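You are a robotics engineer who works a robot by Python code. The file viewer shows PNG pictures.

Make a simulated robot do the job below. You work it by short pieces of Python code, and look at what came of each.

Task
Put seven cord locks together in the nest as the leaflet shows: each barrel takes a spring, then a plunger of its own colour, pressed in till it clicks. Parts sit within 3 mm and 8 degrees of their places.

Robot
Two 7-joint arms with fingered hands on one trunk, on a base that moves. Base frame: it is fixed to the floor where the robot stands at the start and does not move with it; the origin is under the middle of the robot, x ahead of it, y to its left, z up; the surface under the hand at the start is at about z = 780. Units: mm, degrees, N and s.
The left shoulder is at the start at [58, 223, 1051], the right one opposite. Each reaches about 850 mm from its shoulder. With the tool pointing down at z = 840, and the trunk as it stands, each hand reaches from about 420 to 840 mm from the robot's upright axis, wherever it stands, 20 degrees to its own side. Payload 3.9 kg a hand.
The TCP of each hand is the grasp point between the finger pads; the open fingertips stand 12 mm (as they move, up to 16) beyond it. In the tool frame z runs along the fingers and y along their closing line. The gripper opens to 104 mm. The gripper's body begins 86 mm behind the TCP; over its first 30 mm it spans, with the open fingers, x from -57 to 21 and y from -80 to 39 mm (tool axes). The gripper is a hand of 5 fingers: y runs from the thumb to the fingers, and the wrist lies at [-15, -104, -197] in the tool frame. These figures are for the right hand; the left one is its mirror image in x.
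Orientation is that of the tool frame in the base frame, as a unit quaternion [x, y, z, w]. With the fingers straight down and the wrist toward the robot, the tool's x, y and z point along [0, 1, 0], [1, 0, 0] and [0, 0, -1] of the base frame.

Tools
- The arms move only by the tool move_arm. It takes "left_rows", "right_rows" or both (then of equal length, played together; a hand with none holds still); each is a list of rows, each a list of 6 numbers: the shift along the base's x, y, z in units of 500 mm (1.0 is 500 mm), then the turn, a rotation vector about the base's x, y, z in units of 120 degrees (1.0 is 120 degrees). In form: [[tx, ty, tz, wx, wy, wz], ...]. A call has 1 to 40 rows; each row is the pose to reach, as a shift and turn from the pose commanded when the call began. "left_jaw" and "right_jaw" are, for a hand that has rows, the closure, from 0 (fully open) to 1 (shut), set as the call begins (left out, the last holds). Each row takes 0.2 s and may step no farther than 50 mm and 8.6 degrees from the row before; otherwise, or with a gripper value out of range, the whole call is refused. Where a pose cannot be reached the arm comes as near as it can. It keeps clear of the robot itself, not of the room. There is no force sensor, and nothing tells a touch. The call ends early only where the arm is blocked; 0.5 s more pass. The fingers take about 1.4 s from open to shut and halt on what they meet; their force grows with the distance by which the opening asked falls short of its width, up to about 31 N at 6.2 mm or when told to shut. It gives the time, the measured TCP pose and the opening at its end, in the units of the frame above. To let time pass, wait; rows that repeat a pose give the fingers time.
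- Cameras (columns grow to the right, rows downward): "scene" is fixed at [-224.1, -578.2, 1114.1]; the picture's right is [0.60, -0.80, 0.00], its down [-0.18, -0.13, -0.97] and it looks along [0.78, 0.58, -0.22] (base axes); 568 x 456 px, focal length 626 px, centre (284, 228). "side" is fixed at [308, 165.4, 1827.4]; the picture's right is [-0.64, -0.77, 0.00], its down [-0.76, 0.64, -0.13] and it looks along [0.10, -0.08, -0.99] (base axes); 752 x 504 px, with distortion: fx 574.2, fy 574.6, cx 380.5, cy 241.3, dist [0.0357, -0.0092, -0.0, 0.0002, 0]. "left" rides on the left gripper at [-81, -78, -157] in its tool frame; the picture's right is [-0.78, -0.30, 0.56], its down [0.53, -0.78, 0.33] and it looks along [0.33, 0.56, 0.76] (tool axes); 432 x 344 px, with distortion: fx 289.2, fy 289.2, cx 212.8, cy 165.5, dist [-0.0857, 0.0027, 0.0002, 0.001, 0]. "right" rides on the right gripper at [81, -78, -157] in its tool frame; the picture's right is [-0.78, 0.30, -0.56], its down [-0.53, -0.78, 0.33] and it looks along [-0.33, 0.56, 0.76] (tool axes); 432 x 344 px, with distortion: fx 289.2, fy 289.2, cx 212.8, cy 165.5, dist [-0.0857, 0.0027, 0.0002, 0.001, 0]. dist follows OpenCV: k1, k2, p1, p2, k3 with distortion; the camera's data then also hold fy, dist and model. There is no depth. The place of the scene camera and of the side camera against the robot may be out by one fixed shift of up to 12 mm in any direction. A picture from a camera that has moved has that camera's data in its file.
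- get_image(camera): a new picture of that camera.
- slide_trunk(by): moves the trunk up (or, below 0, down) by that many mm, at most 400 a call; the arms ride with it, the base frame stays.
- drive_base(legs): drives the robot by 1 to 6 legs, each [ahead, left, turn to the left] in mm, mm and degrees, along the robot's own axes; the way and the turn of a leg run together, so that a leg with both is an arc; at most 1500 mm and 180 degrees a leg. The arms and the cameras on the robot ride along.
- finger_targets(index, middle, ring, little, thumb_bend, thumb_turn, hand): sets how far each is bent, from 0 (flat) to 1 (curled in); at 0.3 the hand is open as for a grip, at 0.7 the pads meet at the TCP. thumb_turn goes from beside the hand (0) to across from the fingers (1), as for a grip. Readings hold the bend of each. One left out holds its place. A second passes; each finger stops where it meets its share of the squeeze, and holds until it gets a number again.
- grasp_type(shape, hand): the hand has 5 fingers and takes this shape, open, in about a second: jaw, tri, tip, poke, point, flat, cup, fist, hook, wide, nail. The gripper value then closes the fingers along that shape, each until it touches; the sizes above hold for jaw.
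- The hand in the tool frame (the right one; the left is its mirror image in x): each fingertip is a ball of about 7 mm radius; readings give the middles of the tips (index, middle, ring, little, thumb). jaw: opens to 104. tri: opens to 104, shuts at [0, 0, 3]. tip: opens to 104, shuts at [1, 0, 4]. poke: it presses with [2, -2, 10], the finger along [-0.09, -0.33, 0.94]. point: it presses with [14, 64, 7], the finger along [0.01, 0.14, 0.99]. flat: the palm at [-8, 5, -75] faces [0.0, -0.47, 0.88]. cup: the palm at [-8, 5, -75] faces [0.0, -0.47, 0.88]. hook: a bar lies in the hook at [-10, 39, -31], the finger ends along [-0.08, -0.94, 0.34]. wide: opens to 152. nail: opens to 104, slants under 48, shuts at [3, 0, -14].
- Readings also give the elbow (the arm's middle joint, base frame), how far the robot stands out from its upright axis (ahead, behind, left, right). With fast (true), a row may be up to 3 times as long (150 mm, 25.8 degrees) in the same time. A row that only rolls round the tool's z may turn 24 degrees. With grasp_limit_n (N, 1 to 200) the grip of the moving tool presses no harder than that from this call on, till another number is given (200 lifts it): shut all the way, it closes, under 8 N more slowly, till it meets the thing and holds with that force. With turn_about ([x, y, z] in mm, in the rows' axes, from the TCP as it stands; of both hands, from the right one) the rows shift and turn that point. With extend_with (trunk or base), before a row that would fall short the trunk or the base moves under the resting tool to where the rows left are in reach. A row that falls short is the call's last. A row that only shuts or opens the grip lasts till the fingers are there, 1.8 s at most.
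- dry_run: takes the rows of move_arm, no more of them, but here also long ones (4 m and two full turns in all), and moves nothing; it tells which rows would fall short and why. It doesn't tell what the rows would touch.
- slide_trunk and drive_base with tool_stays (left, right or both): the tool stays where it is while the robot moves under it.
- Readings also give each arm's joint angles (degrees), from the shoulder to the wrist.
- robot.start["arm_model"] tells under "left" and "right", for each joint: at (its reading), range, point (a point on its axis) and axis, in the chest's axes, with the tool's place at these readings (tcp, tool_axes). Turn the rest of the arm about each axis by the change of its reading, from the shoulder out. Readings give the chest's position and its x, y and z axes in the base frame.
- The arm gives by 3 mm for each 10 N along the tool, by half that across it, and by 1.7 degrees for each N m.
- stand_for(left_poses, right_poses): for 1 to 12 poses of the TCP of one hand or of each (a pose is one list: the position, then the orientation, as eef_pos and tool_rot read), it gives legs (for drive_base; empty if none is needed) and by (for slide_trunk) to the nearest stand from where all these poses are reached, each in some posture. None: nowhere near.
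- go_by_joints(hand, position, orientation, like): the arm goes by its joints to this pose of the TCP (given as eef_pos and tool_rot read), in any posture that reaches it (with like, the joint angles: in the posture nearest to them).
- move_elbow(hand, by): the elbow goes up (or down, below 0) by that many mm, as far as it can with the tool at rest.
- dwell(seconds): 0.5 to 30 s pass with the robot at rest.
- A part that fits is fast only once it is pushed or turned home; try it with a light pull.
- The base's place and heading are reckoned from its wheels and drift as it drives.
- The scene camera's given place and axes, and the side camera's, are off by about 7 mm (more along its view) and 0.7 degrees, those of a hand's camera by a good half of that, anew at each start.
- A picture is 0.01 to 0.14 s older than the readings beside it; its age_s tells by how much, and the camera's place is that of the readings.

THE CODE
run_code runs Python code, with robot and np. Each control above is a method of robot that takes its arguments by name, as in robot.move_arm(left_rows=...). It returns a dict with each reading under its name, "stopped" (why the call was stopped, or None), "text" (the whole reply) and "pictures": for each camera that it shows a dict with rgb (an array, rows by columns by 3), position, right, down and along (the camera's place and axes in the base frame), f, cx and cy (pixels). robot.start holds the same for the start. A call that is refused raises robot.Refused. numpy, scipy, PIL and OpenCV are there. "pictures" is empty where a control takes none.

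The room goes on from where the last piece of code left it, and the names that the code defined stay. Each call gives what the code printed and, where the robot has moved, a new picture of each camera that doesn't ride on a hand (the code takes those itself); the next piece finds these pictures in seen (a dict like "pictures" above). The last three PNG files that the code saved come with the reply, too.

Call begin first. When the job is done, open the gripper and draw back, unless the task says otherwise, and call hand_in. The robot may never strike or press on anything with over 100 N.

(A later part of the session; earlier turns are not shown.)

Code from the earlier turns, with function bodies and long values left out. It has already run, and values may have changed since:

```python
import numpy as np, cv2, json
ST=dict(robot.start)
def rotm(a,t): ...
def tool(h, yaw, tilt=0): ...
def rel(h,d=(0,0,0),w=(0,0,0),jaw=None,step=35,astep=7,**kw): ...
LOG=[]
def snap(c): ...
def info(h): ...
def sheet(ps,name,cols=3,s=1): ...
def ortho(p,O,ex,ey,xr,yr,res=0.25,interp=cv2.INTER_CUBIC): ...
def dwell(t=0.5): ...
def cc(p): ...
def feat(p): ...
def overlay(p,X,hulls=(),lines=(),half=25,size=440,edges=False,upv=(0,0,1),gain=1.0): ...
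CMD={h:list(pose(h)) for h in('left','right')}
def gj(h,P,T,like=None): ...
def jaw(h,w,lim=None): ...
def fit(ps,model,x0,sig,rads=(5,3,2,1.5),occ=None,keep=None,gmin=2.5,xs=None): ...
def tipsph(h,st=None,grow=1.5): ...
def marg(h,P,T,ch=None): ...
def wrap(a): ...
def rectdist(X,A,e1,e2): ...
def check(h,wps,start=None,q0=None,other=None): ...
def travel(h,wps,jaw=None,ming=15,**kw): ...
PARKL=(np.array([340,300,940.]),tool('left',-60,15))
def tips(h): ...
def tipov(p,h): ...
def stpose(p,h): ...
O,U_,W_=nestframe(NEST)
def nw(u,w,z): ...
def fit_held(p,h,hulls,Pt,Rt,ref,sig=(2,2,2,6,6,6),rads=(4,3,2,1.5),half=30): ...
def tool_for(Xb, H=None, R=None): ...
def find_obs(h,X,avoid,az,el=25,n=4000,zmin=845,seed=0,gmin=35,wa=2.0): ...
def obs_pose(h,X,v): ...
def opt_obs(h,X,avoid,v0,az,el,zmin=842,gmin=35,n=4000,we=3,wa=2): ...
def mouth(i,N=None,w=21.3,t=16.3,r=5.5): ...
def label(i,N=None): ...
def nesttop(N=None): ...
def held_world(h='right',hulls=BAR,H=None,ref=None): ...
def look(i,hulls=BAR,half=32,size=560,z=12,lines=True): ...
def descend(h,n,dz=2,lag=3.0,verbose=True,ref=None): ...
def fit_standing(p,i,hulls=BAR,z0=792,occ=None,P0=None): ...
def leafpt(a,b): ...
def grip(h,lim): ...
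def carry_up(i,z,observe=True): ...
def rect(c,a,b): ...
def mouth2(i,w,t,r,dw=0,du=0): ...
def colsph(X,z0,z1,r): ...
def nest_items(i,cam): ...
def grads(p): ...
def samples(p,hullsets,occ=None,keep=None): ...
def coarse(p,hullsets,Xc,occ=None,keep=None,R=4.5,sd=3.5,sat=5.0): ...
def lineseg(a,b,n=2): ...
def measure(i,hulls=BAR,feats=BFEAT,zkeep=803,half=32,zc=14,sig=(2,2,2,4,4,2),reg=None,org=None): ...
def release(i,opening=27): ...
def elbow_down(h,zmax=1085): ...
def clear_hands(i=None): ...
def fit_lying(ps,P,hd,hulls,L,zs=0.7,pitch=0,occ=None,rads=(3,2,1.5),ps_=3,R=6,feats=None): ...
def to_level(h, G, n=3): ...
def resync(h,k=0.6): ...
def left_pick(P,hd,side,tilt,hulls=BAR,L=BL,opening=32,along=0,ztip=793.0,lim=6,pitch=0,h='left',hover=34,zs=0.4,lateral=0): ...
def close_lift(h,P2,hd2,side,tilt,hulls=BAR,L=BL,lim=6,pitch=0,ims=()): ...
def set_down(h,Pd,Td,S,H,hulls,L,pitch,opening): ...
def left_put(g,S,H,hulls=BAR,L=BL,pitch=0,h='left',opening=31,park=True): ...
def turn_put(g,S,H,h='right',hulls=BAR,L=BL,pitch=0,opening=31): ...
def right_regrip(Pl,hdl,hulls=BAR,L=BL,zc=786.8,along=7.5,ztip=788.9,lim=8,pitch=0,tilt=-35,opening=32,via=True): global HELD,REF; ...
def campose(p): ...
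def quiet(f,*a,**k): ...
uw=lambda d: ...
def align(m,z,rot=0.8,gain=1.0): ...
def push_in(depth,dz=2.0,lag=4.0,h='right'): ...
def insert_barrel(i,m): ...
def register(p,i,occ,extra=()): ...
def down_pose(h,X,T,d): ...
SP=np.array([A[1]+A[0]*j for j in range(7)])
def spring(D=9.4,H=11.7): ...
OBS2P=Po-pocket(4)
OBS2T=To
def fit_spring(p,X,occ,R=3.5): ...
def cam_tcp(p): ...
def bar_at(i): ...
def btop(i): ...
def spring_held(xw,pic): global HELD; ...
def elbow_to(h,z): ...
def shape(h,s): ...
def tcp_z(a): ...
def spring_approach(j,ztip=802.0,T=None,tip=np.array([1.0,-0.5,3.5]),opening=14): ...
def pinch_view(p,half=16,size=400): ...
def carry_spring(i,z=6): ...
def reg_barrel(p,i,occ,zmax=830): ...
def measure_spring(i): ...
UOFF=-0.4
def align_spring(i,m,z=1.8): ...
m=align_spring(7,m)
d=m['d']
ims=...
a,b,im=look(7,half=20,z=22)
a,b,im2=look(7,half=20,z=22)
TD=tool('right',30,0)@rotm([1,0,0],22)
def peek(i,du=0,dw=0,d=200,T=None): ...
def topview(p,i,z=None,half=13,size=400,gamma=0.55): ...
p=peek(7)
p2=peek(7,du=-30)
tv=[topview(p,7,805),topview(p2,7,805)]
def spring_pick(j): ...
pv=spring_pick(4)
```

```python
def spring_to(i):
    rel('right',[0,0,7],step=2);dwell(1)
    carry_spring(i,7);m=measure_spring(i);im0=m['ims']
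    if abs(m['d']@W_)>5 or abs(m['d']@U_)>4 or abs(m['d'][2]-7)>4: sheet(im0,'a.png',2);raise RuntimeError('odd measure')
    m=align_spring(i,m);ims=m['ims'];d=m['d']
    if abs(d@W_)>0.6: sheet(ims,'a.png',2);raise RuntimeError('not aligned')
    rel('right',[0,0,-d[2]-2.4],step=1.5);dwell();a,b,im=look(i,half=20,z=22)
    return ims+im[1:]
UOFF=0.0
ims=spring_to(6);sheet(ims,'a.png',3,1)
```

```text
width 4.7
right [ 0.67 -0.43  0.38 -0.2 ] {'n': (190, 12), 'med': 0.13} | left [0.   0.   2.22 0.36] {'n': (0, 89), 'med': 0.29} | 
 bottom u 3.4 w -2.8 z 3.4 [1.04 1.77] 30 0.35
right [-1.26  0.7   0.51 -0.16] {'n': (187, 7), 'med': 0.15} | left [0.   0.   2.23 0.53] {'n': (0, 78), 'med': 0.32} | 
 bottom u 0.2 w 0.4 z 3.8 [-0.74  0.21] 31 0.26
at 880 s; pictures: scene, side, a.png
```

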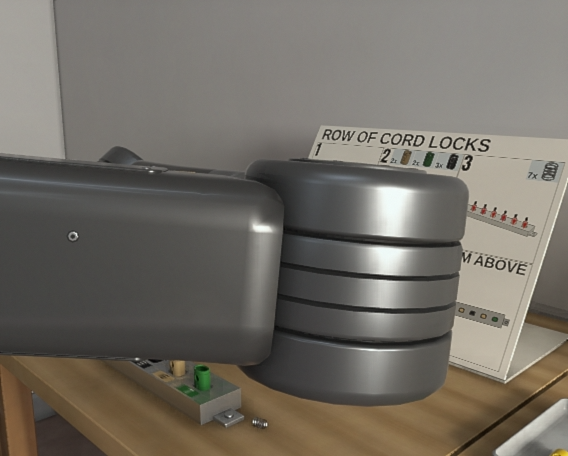

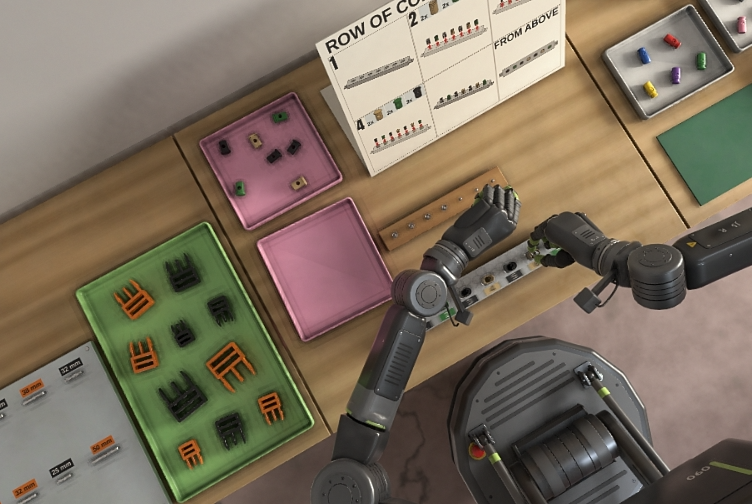

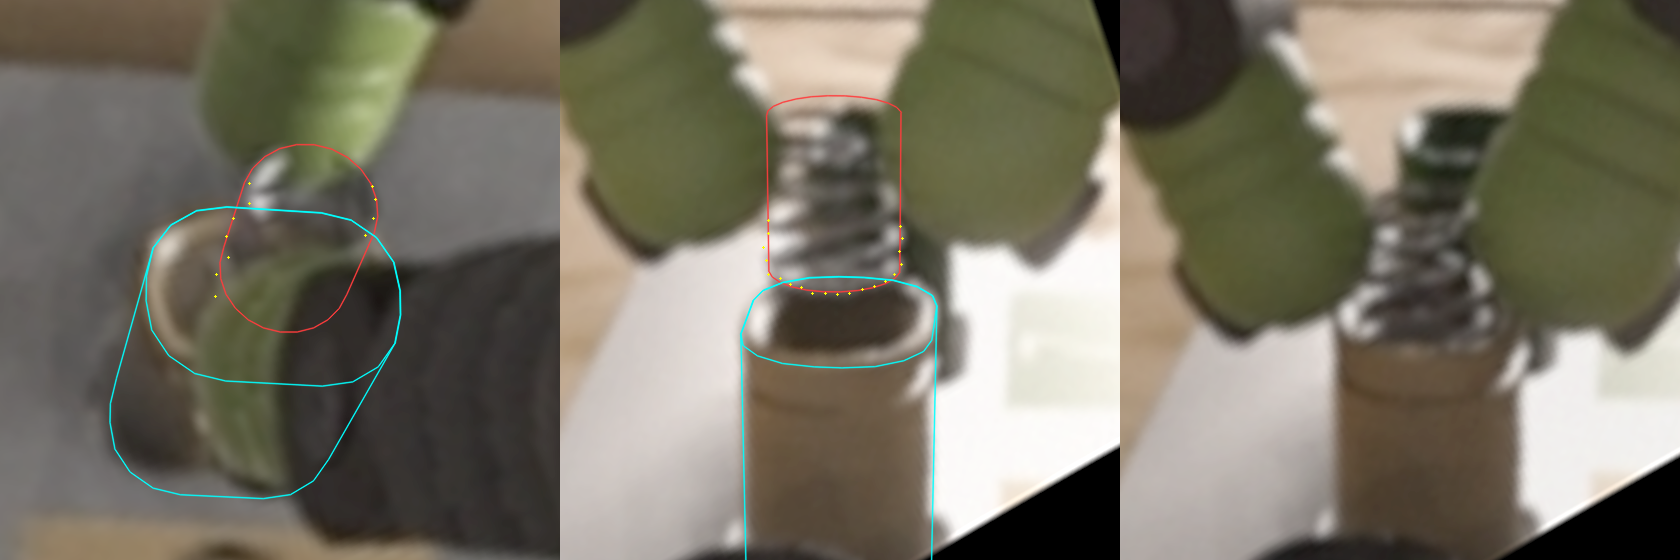

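```python
rel('right',[0,0,-0.8])
jaw('right',15,8);dwell(1)
a=look(6,half=20,z=22)
rel('right',[0,0,25],step=6)
travel('left',[(CMD['left'][0]+[0,110,55],CMD['left'][1]),PARKL])
rel('right',[0,0,25])
p=peek(6)
b=topview(p,6)
print(type(a),type(b))
import inspect
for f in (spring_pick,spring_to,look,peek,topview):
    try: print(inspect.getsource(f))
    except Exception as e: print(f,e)
```

```text
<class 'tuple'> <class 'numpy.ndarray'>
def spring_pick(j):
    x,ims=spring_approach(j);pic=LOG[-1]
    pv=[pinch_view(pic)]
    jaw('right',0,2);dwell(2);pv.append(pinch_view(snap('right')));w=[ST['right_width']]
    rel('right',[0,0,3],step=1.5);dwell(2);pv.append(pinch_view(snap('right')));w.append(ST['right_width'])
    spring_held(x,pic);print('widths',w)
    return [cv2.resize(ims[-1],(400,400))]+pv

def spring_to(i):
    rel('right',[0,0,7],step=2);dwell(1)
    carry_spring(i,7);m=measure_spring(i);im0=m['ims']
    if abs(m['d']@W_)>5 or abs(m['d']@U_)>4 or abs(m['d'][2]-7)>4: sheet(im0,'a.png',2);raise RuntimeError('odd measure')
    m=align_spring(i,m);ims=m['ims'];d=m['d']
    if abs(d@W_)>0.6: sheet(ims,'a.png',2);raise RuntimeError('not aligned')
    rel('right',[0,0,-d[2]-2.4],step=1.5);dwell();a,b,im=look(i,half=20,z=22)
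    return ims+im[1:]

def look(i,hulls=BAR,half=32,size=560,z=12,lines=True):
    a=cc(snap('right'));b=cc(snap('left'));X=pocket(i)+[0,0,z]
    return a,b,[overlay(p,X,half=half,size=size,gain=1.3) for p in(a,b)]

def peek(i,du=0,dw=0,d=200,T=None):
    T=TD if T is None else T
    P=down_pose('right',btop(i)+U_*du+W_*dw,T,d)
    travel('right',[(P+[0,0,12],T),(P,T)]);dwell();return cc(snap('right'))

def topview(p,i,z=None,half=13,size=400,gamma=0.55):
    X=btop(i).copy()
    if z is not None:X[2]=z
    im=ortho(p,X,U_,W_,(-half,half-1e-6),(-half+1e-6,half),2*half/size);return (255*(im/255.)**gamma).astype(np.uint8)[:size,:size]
at 891 s; pictures: scene, side
```

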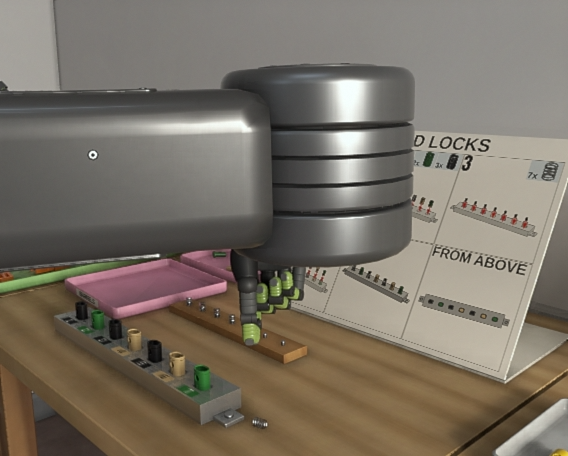

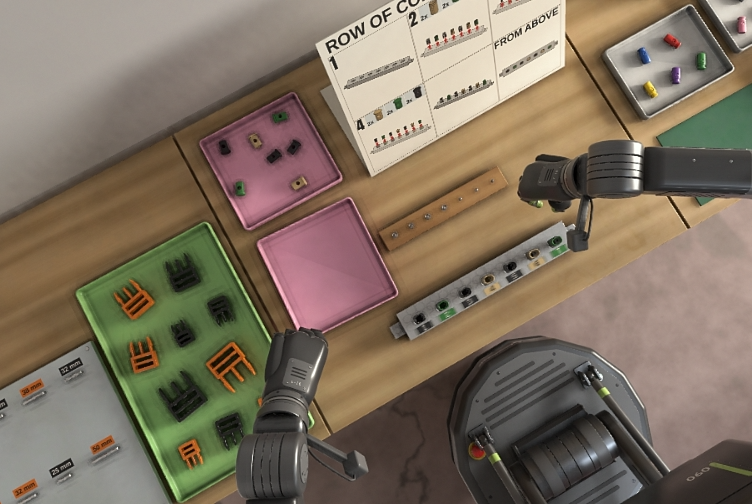

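```python
sheet(list(a[2])+[b],'a.png',3)
print(ST['right_width'], CMD['right'])
```

```text
Traceback (most recent call last):
  File "code92", line 1, in <module>
    sheet(list(a[2])+[b],'a.png',3)
    ~~~~~^^^^^^^^^^^^^^^^^^^^^^^^^^
  File "code9", line 12, in sheet
    up(np.vstack([np.hstack(ims[i:i+cols]) for i in range(0,len(ims),cols)]),name,s)
                  ~~~~~~~~~^^^^^^^^^^^^^^^
ValueError: all the input array dimensions except for the concatenation axis must match exactly, but along dimension 0, the array at index 0 has size 560 and the array at index 2 has size 400
at 891 s; pictures: none, as the robot has not moved
```

```python
def sheet2(ims,name='a.png',cols=3,size=400):
    ims=[cv2.resize(np.ascontiguousarray(i),(size,size)) if i.shape[0]!=size or i.shape[1]!=size else i for i in ims]
    while len(ims)%cols: ims.append(np.zeros_like(ims[0]))
    sheet(ims,name,cols)
sheet2(list(a[2])+[b],'a.png',3)
print(ST['right_width'], CMD['right'])
```

```text
12.8 [array([ 268.91, -164.54,  845.98]), array([[-0.5 ,  0.8 , -0.32],
       [ 0.87,  0.46, -0.19],
       [-0.  , -0.37, -0.93]])]
at 891 s; pictures: a.png
```

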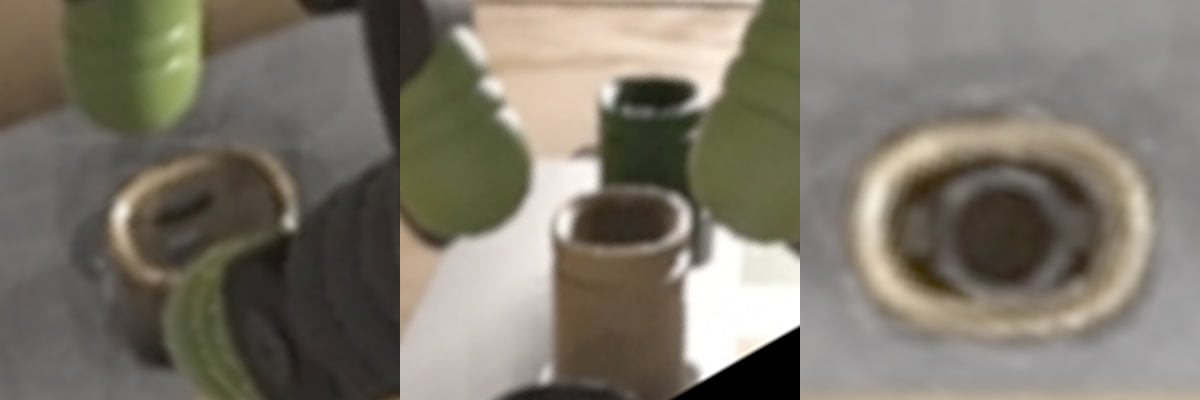

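```python
travel('right',[(CMD['right'][0]+[30,30,25],tool('right',10,-10))])
pv=spring_pick(3)
sheet2(pv,'a.png',4)
```

```text
off [-1.8  0.1  0.3] 25 0.27
off [ 0.8  1.2 -0.9] 19 0.29
off [-1.7 -2.   1.4] 21 0.13
off [ 0.3  0.9 -0.7] 24 0.25
held at [-0.82 -0.3   8.12]
widths [4.3, 4.3]
at 907 s; pictures: scene, side, a.png
```

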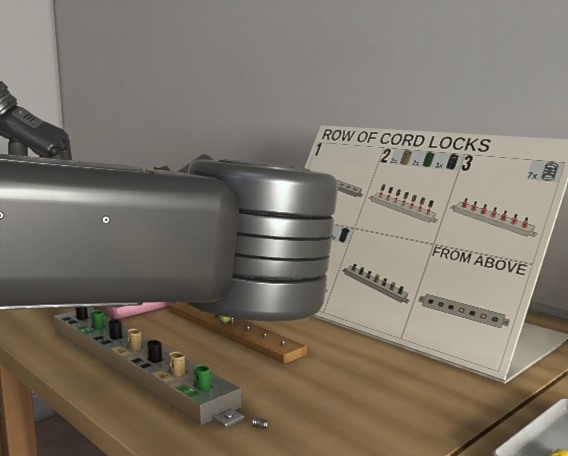

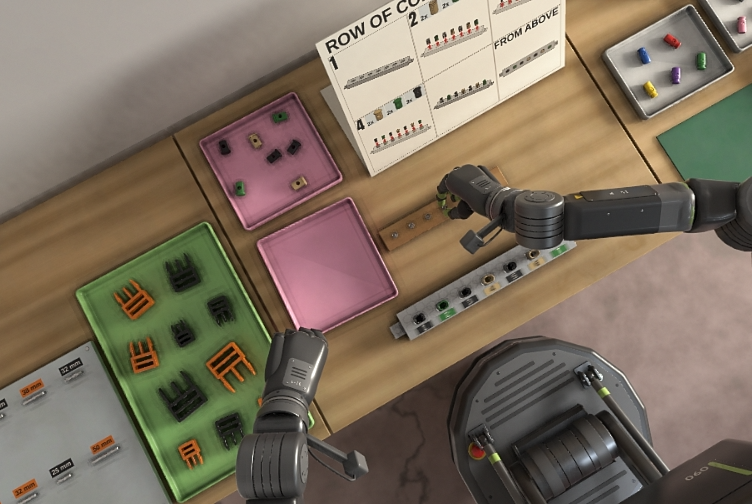

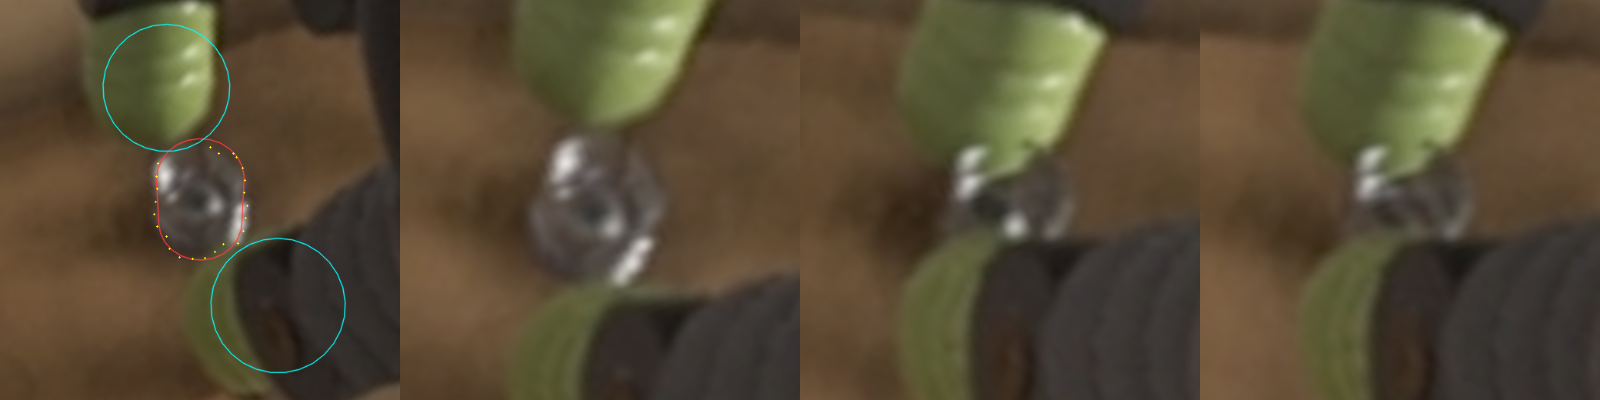

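```python
print(OBS2P,OBS2T,SP[3],CMD['right'][0])
print(tips('right'))
```

```text
[123.14  -1.4   67.78] [[ 0.83 -0.33  0.44]
 [ 0.05 -0.76 -0.65]
 [ 0.55  0.56 -0.62]] [382.35 -36.01 797.7 ] [380.91 -37.31 809.54]
[[390.59 -38.75 804.3 ]
 [369.68 -35.24 804.76]]
at 907 s; pictures: none, as the robot has not moved
```

```python
Po=np.r_[SP[3][:2],802]+OBS2P
try:
    travel('left',[(Po+[0,110,55],OBS2T)])
    if ST['left_elbow'][2]<990: elbow_to('left',1020)
    travel('left',[(Po+[0,15,0],OBS2T)]);dwell()
except Exception as e: print('X',e)
pl=cc(snap('left'))
sheet2([overlay(pl,SP[3]+[0,0,4],half=20,size=560,gain=1.4)],'a.png',1,560)
```

```text
at 912 s; pictures: scene, side, a.png
```

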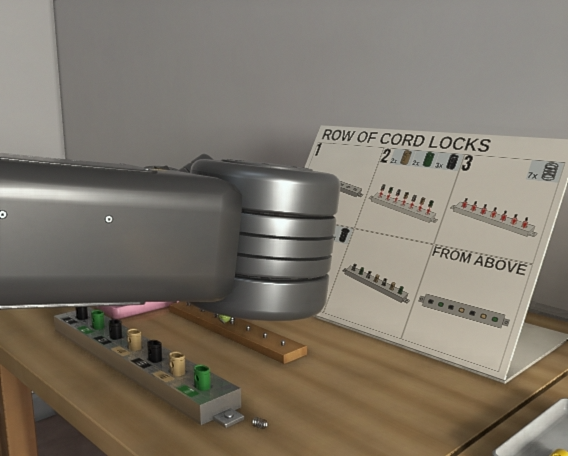

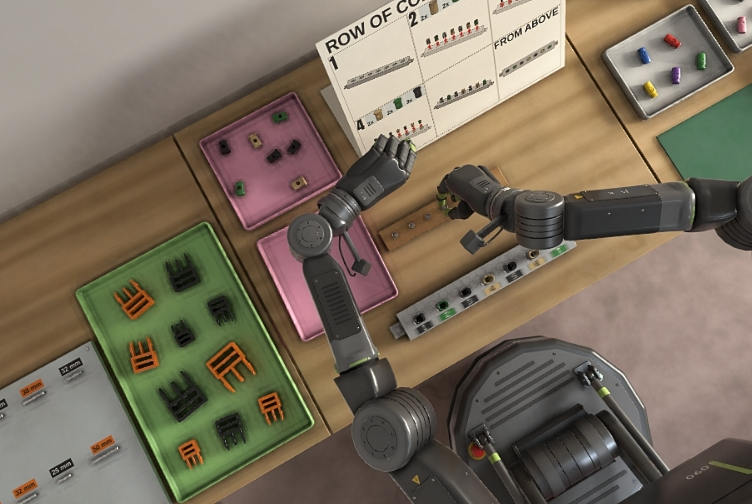

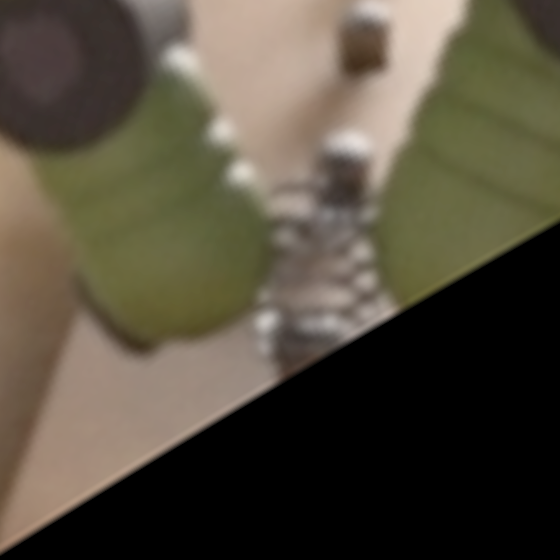

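```python
travel('left',[(CMD['left'][0]+[-40,110,55],CMD['left'][1]),PARKL])
ims=spring_to(5)
sheet2(ims,'a.png',3,500)
```

```text
width 4.2
right [-0.1  -0.14  0.   -0.  ] {'n': (155, 8), 'med': 0.27} | left [0.   0.   0.63 1.75] {'n': (0, 91), 'med': 0.37} | 
 bottom u 0.2 w -2.2 z 5.5 [0.49 0.83] 31 0.28
right [ 0.16 -0.17  0.07  0.18] {'n': (184, 9), 'med': 0.23} | left [0.   0.   0.67 1.48] {'n': (0, 91), 'med': 0.36} | 
 bottom u 1.5 w 2.3 z 4.0 [0.88 0.69] 31 0.23
right [-0.66  0.16  0.08 -0.01] {'n': (154, 7), 'med': 0.23} | left [ 0.    0.    0.74 -0.1 ] {'n': (0, 72), 'med': 0.25} | 
 bottom u 0.7 w 0.5 z 0.9 [ 1.07 -0.45] 29 0.13
right [-0.74  0.2   0.12  0.06] {'n': (157, 7), 'med': 0.32} | left [ 0.    0.    0.77 -0.22] {'n': (0, 73), 'med': 0.33} | 
 bottom u 0.5 w 0.4 z 1.1 [ 1.59 -1.03] 29 0.17
at 933 s; pictures: scene, side, a.png
```

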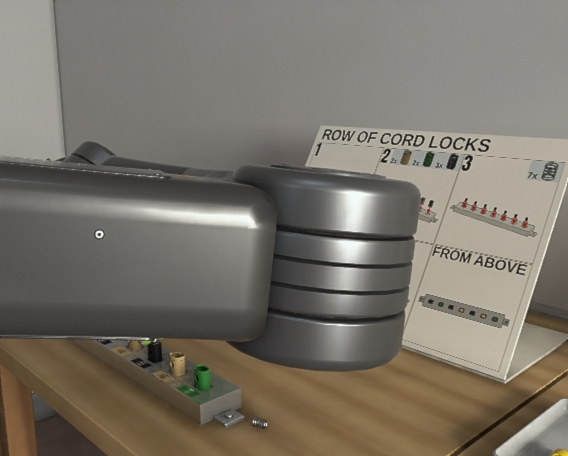

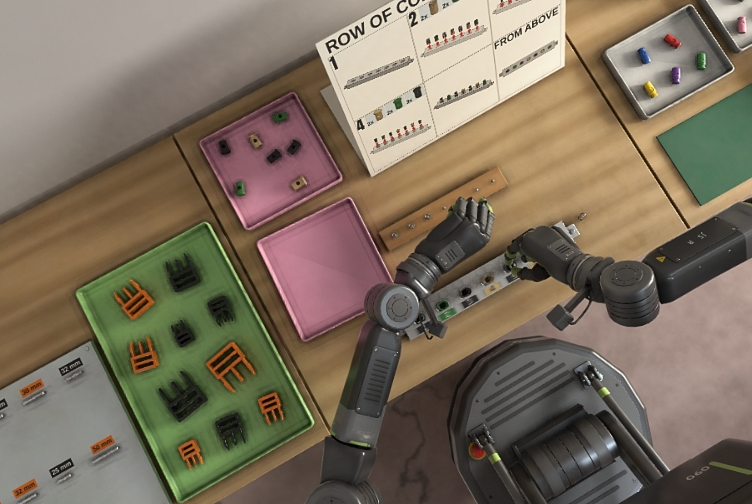

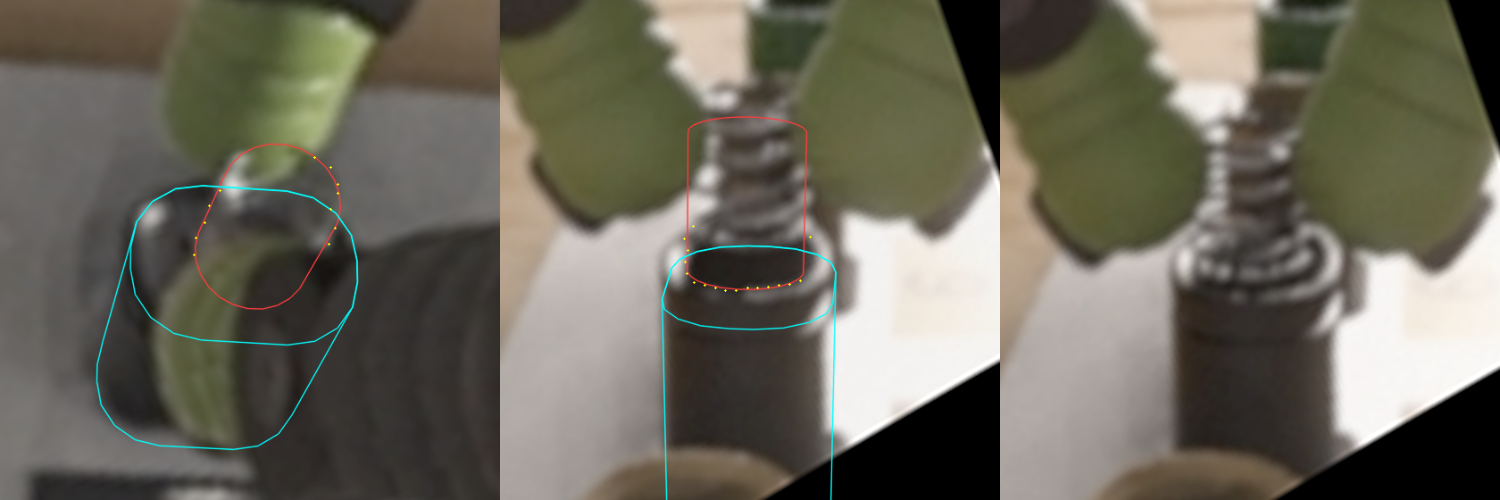

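```python
rel('right',[0,0,-1.2]);dwell()
a_,b_,im=look(5,half=16,z=22)
sheet2(im,'a.png',2,600);print(ST['right_width'])
```

```text
4.2
at 934 s; pictures: scene, side, a.png
```

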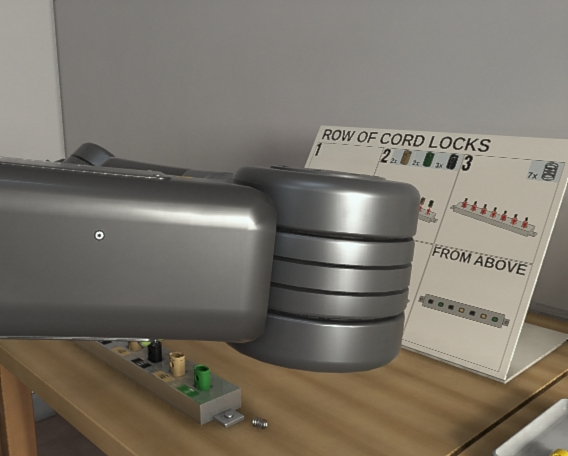

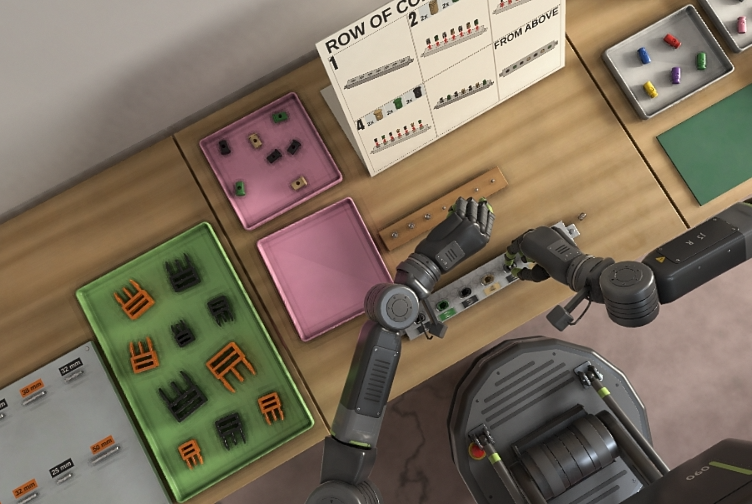

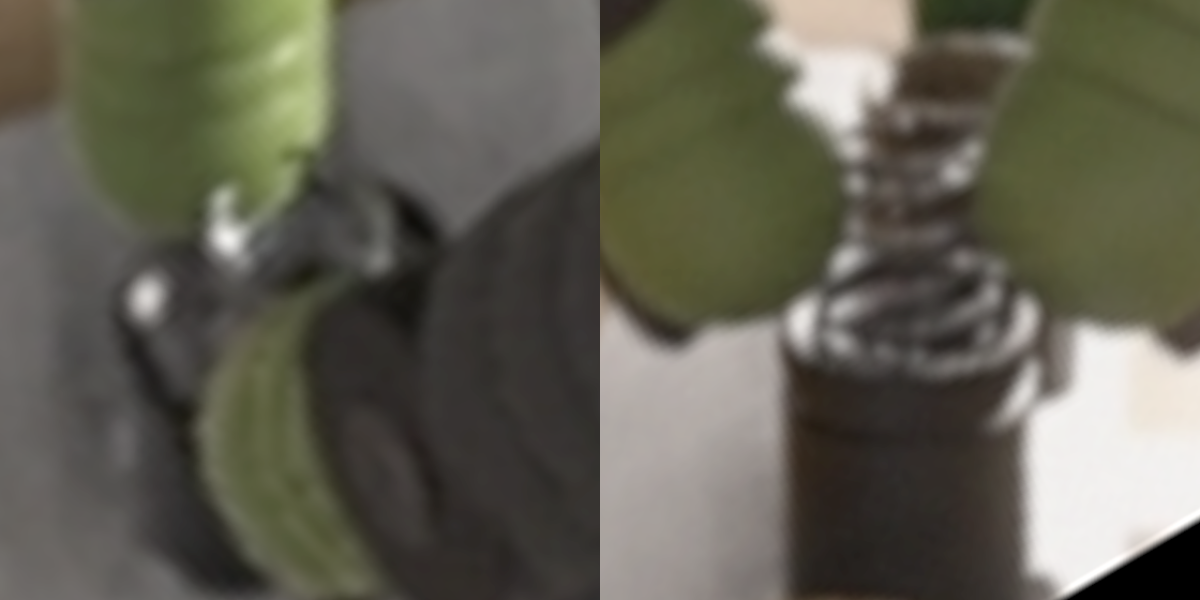

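```python
def spring_drop(i):
    jaw('right',15,8);dwell(1)
    a=look(i,half=20,z=22)
    rel('right',[0,0,25],step=6)
    travel('left',[(CMD['left'][0]+[0,110,55],CMD['left'][1]),PARKL])
    rel('right',[0,0,25])
    p=peek(i);return list(a[2])+[topview(p,i)]
ims=spring_drop(5)
travel('right',[(CMD['right'][0]+[30,30,25],tool('right',10,-10))])
pv=spring_pick(2)
sheet2(ims+[ims[0]*0]+pv,'a.png',4)
```

```text
off [ 2.3  1.7 -0.8] 22 0.15
off [1.1 1.6 0.1] 25 0.23
off [-0.1  0.  -1.5] 24 0.2
off [-0.   0.  -1.5] 23 0.21
held at [-0.62 -0.3   8.58]
widths [4.1, 4.1]
at 962 s; pictures: scene, side, a.png
```

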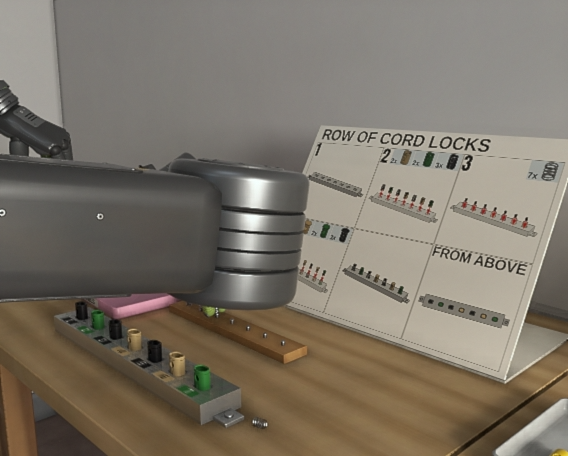

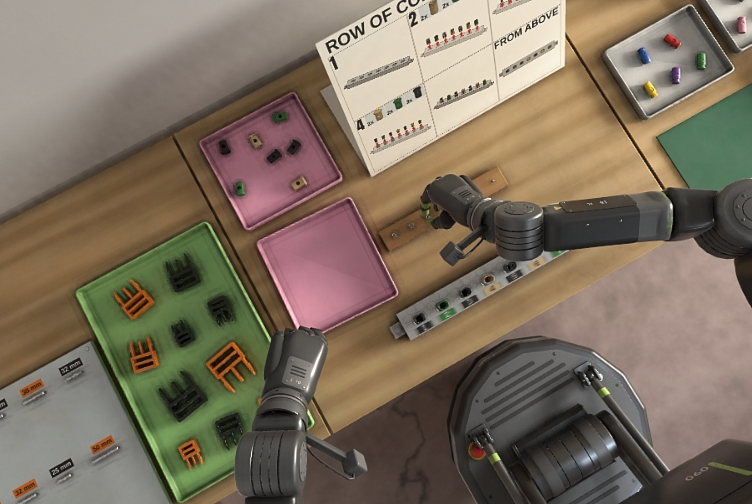

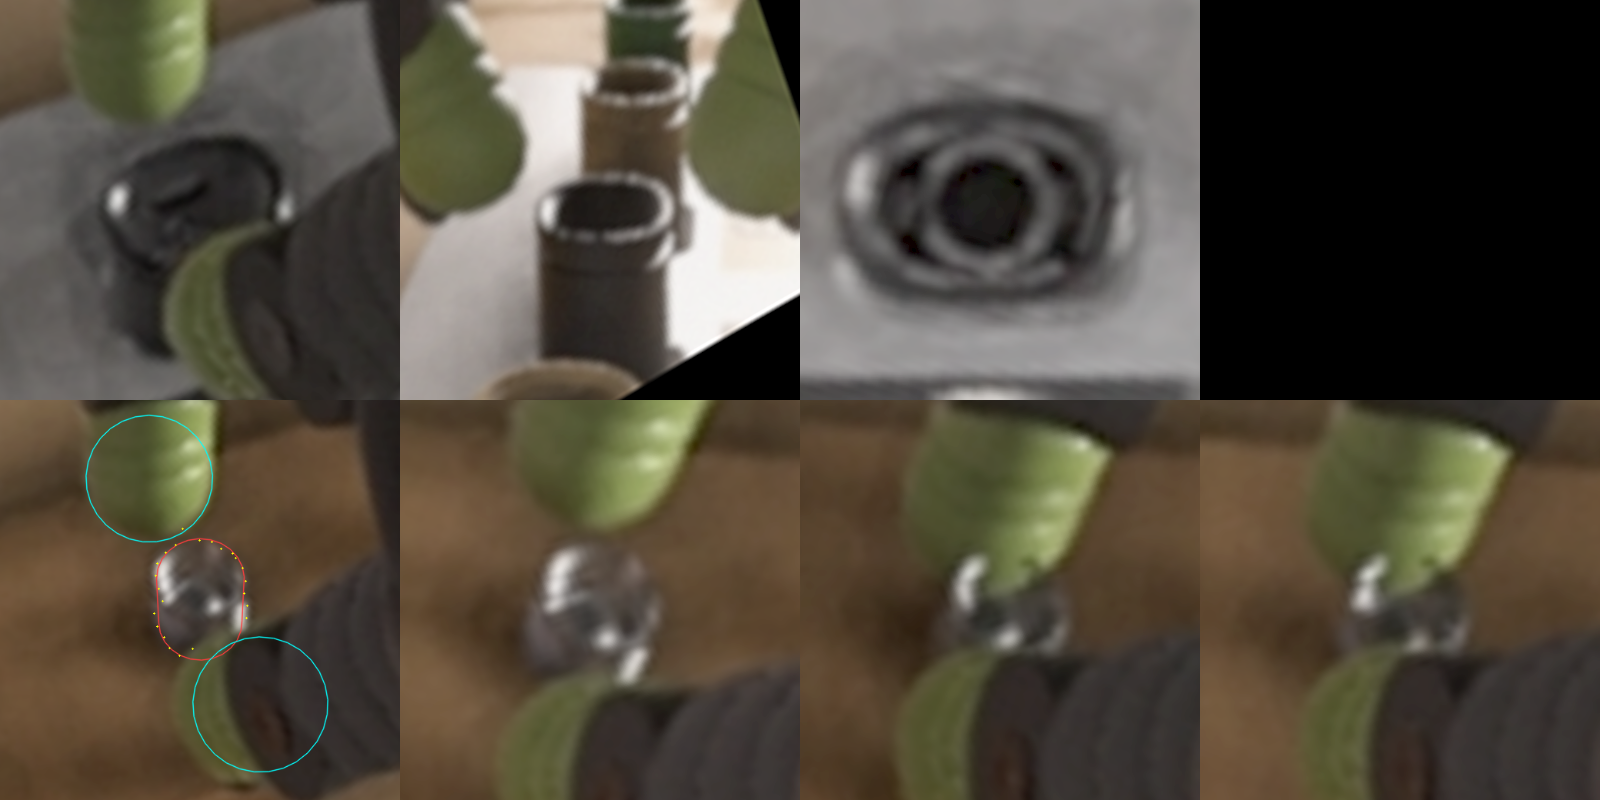

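```python
rel('right',[0,0,7],step=2);dwell(1)
carry_spring(4,7);m=measure_spring(4)
sheet2(m['ims'],'a.png',2,560)
```

```text
width 4.1
right [0.72 0.33 0.36 0.15] {'n': (162, 8), 'med': 0.15} | left [0.   0.   1.5  2.03] {'n': (0, 91), 'med': 0.36} | 
 bottom u -0.0 w -1.9 z 4.9 [1.67 0.53] 31 0.18
at 973 s; pictures: scene, side, a.png
```

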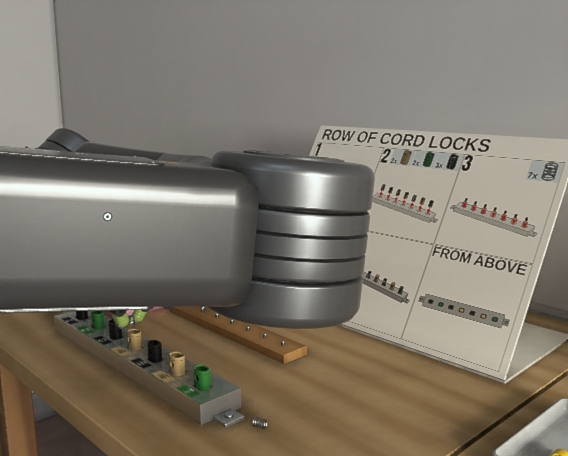

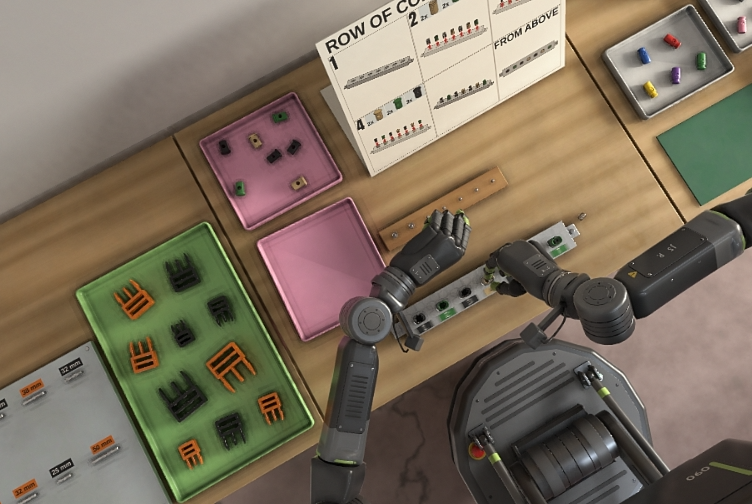

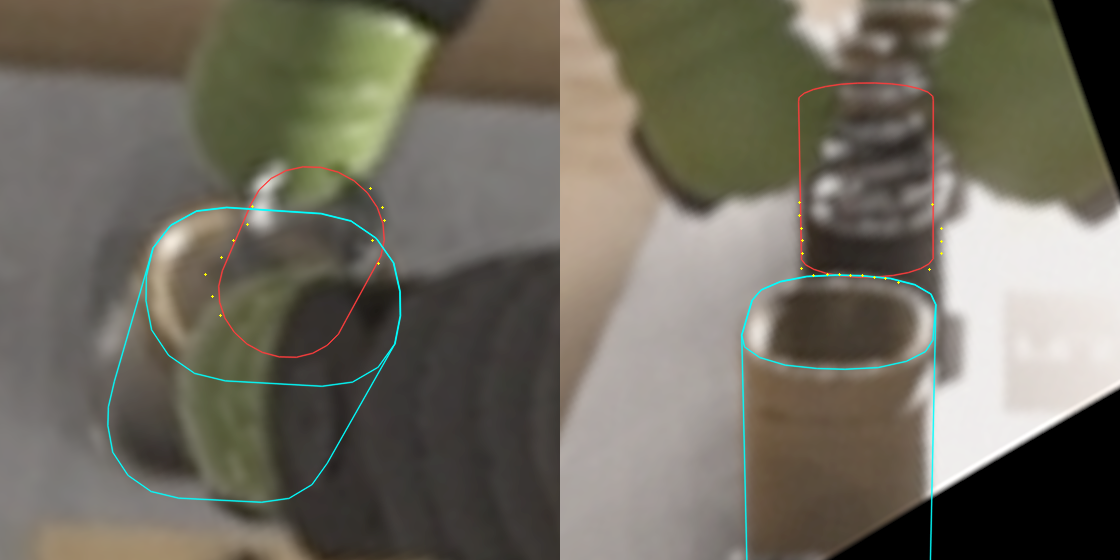

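```python
def sview(i,half=14,size=560):
    raw=[cc(snap(c)) for c in('right','left')];ims=[]
    occ=np.vstack([tipsph('right',grow=1.5)])
    for k,p0 in enumerate(raw):
        p,x,q,its=reg_barrel(p0,i,occ if k==0 else np.zeros((0,4)));print(p['cam'],x)
        im=overlay(p,btop(i)+[0,0,3],[],[],half=half,size=size,gain=1.4,upv=W_ if k==0 else (0,0,1)).copy()
        for t in range(-12,13,2):
            c=int(size/2+t*size/2/half);cv2.line(im,(c,0),(c,14 if t else 30),(255,255,0),1);cv2.line(im,(c,size-1),(c,size-(14 if t else 30)),(255,255,0),1);cv2.line(im,(0,c),(14 if t else 30,c),(255,255,0),1)
        ims.append(im)
    return ims
rel('right',W_*2.1+[0,0,-5.5],step=2);dwell()
sheet2(sview(4),'a.png',2,560)
```

```text
right [-0.62 -1.22  0.26  0.43]
left [0.   0.   1.52 0.82]
at 975 s; pictures: scene, side, a.png
```

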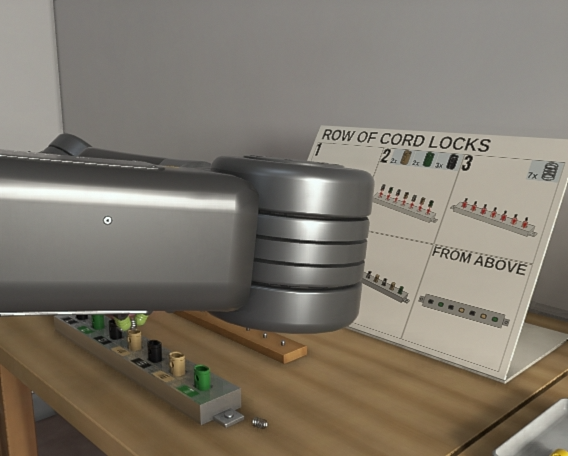

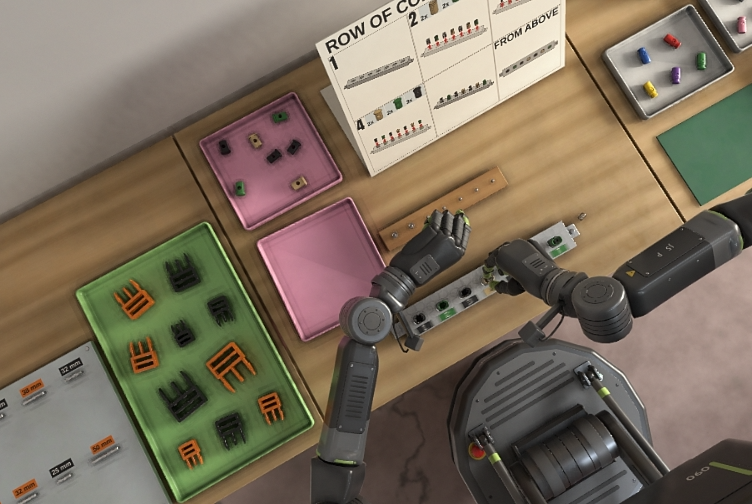

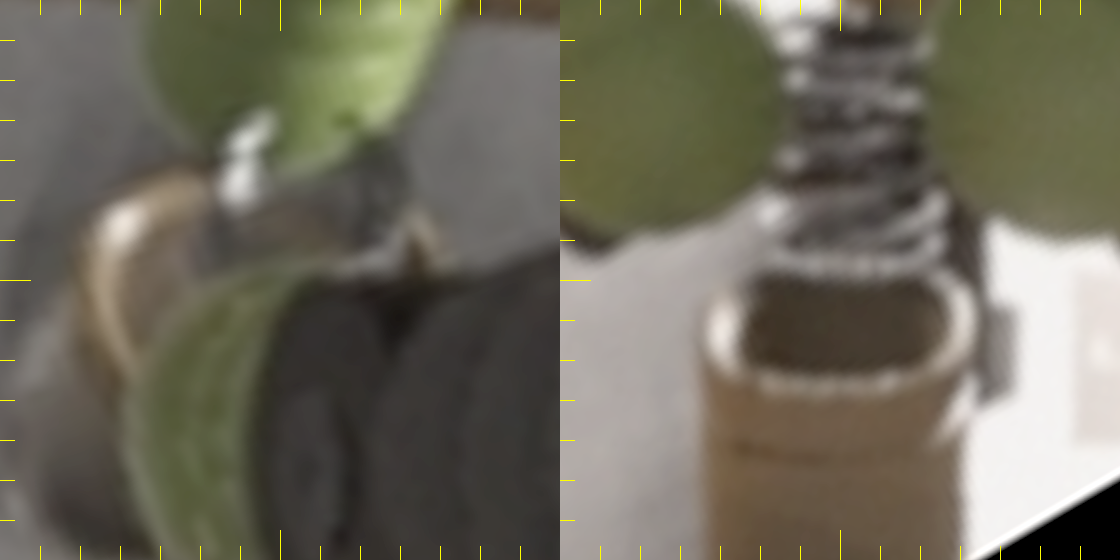

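```python
rel('right',W_*0.6+[0,0,-3.5],step=1.5);dwell()
sheet2(sview(4),'a.png',2,560)
```

```text
right [-0.75 -1.33 -0.21  0.18]
left [0.   0.   0.75 0.55]
at 976 s; pictures: scene, side, a.png
```

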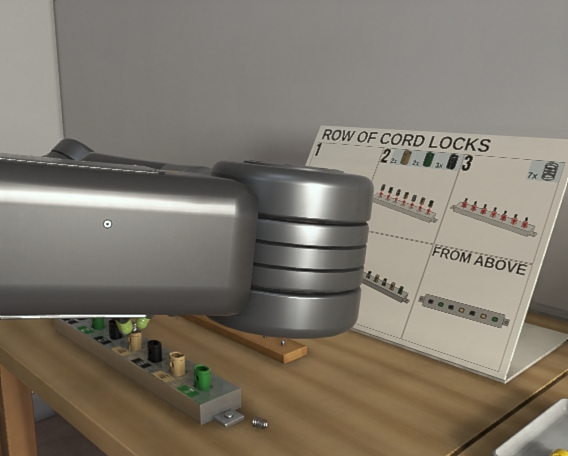

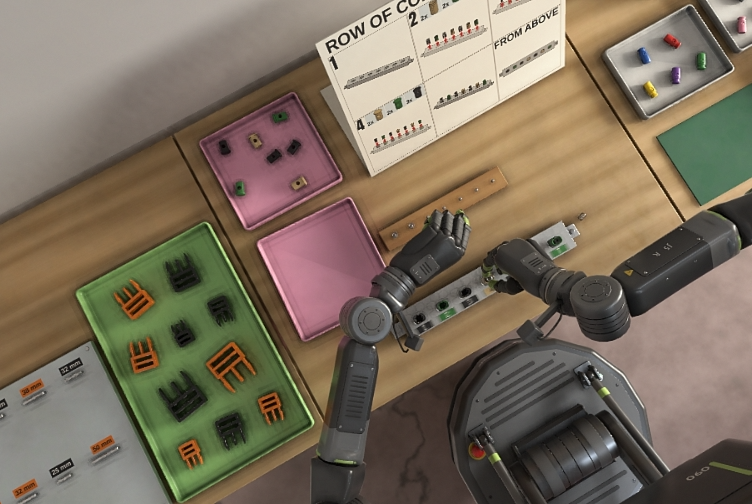

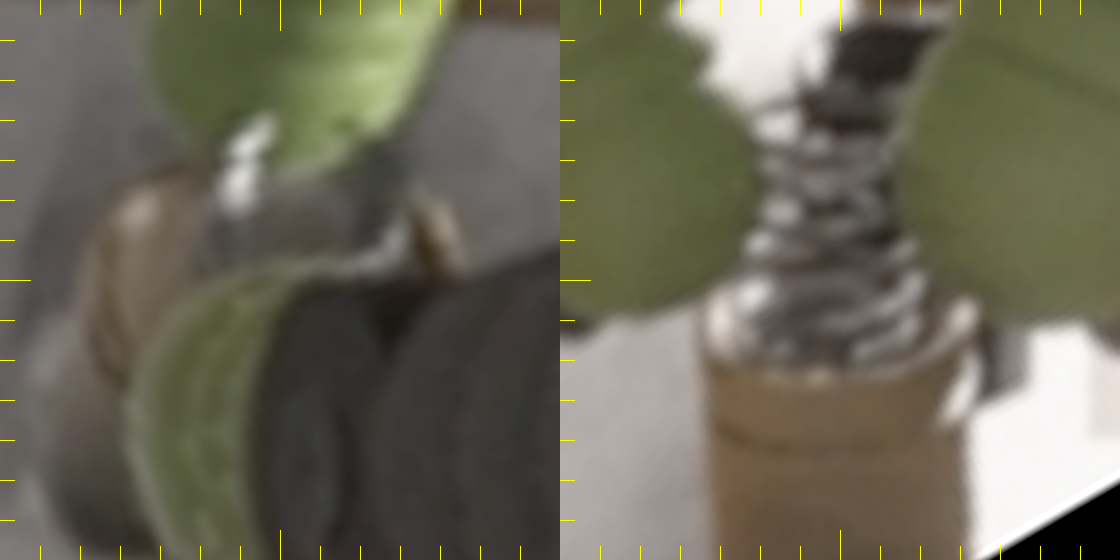

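```python
rel('right',W_*-0.4+[0,0,-1.8],step=1);dwell()
sheet2(sview(4),'a.png',2,560);print(ST['right_width'])
```

```text
right [ 0.09 -0.66  0.33 -0.41]
left [ 0.    0.    1.83 -0.52]
4.1
at 978 s; pictures: scene, side, a.png
```

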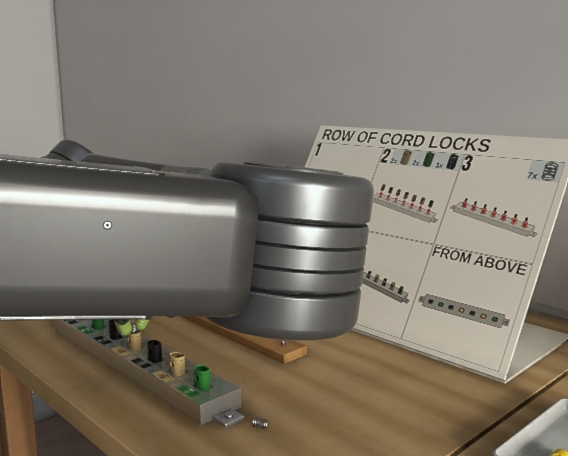

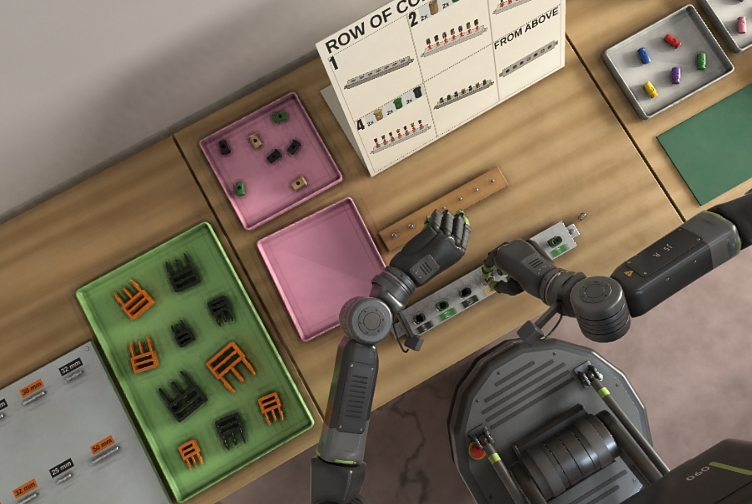

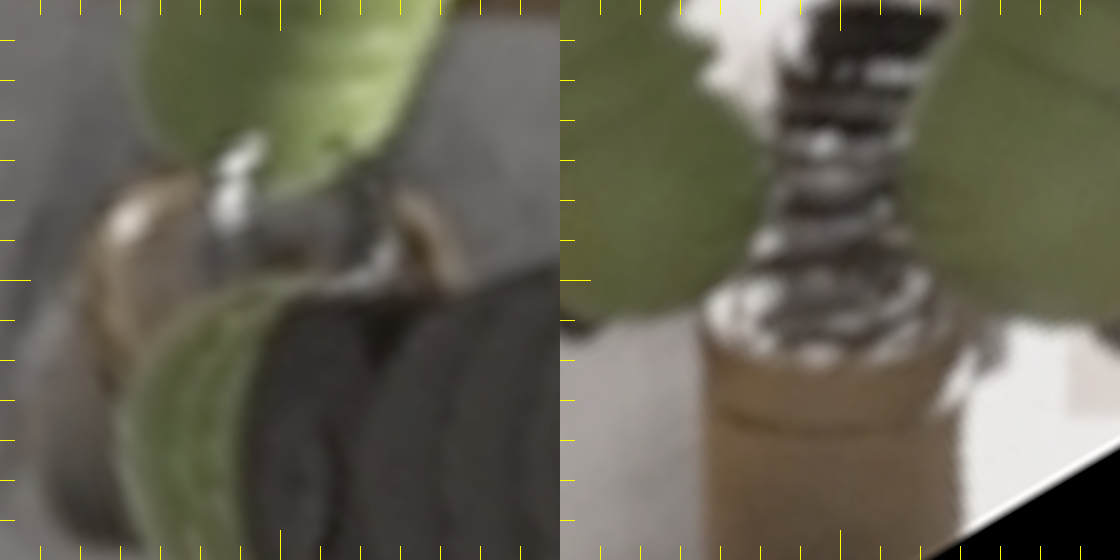

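```python
ims=spring_drop(4)
travel('right',[(CMD['right'][0]+[30,30,25],tool('right',10,-10))])
pv=spring_pick(1)
sheet2(ims+[ims[0]*0]+pv,'a.png',4)
```

```text
off [ 0.1  1.6 -1.3] 25 0.15
off [-1.6  0.1  0.6] 23 0.18
off [ 0.1 -0.1  0.9] 19 0.15
held at [-0.04 -0.3   6.58]
widths [6.3, 6.3]
at 1002 s; pictures: scene, side, a.png
```

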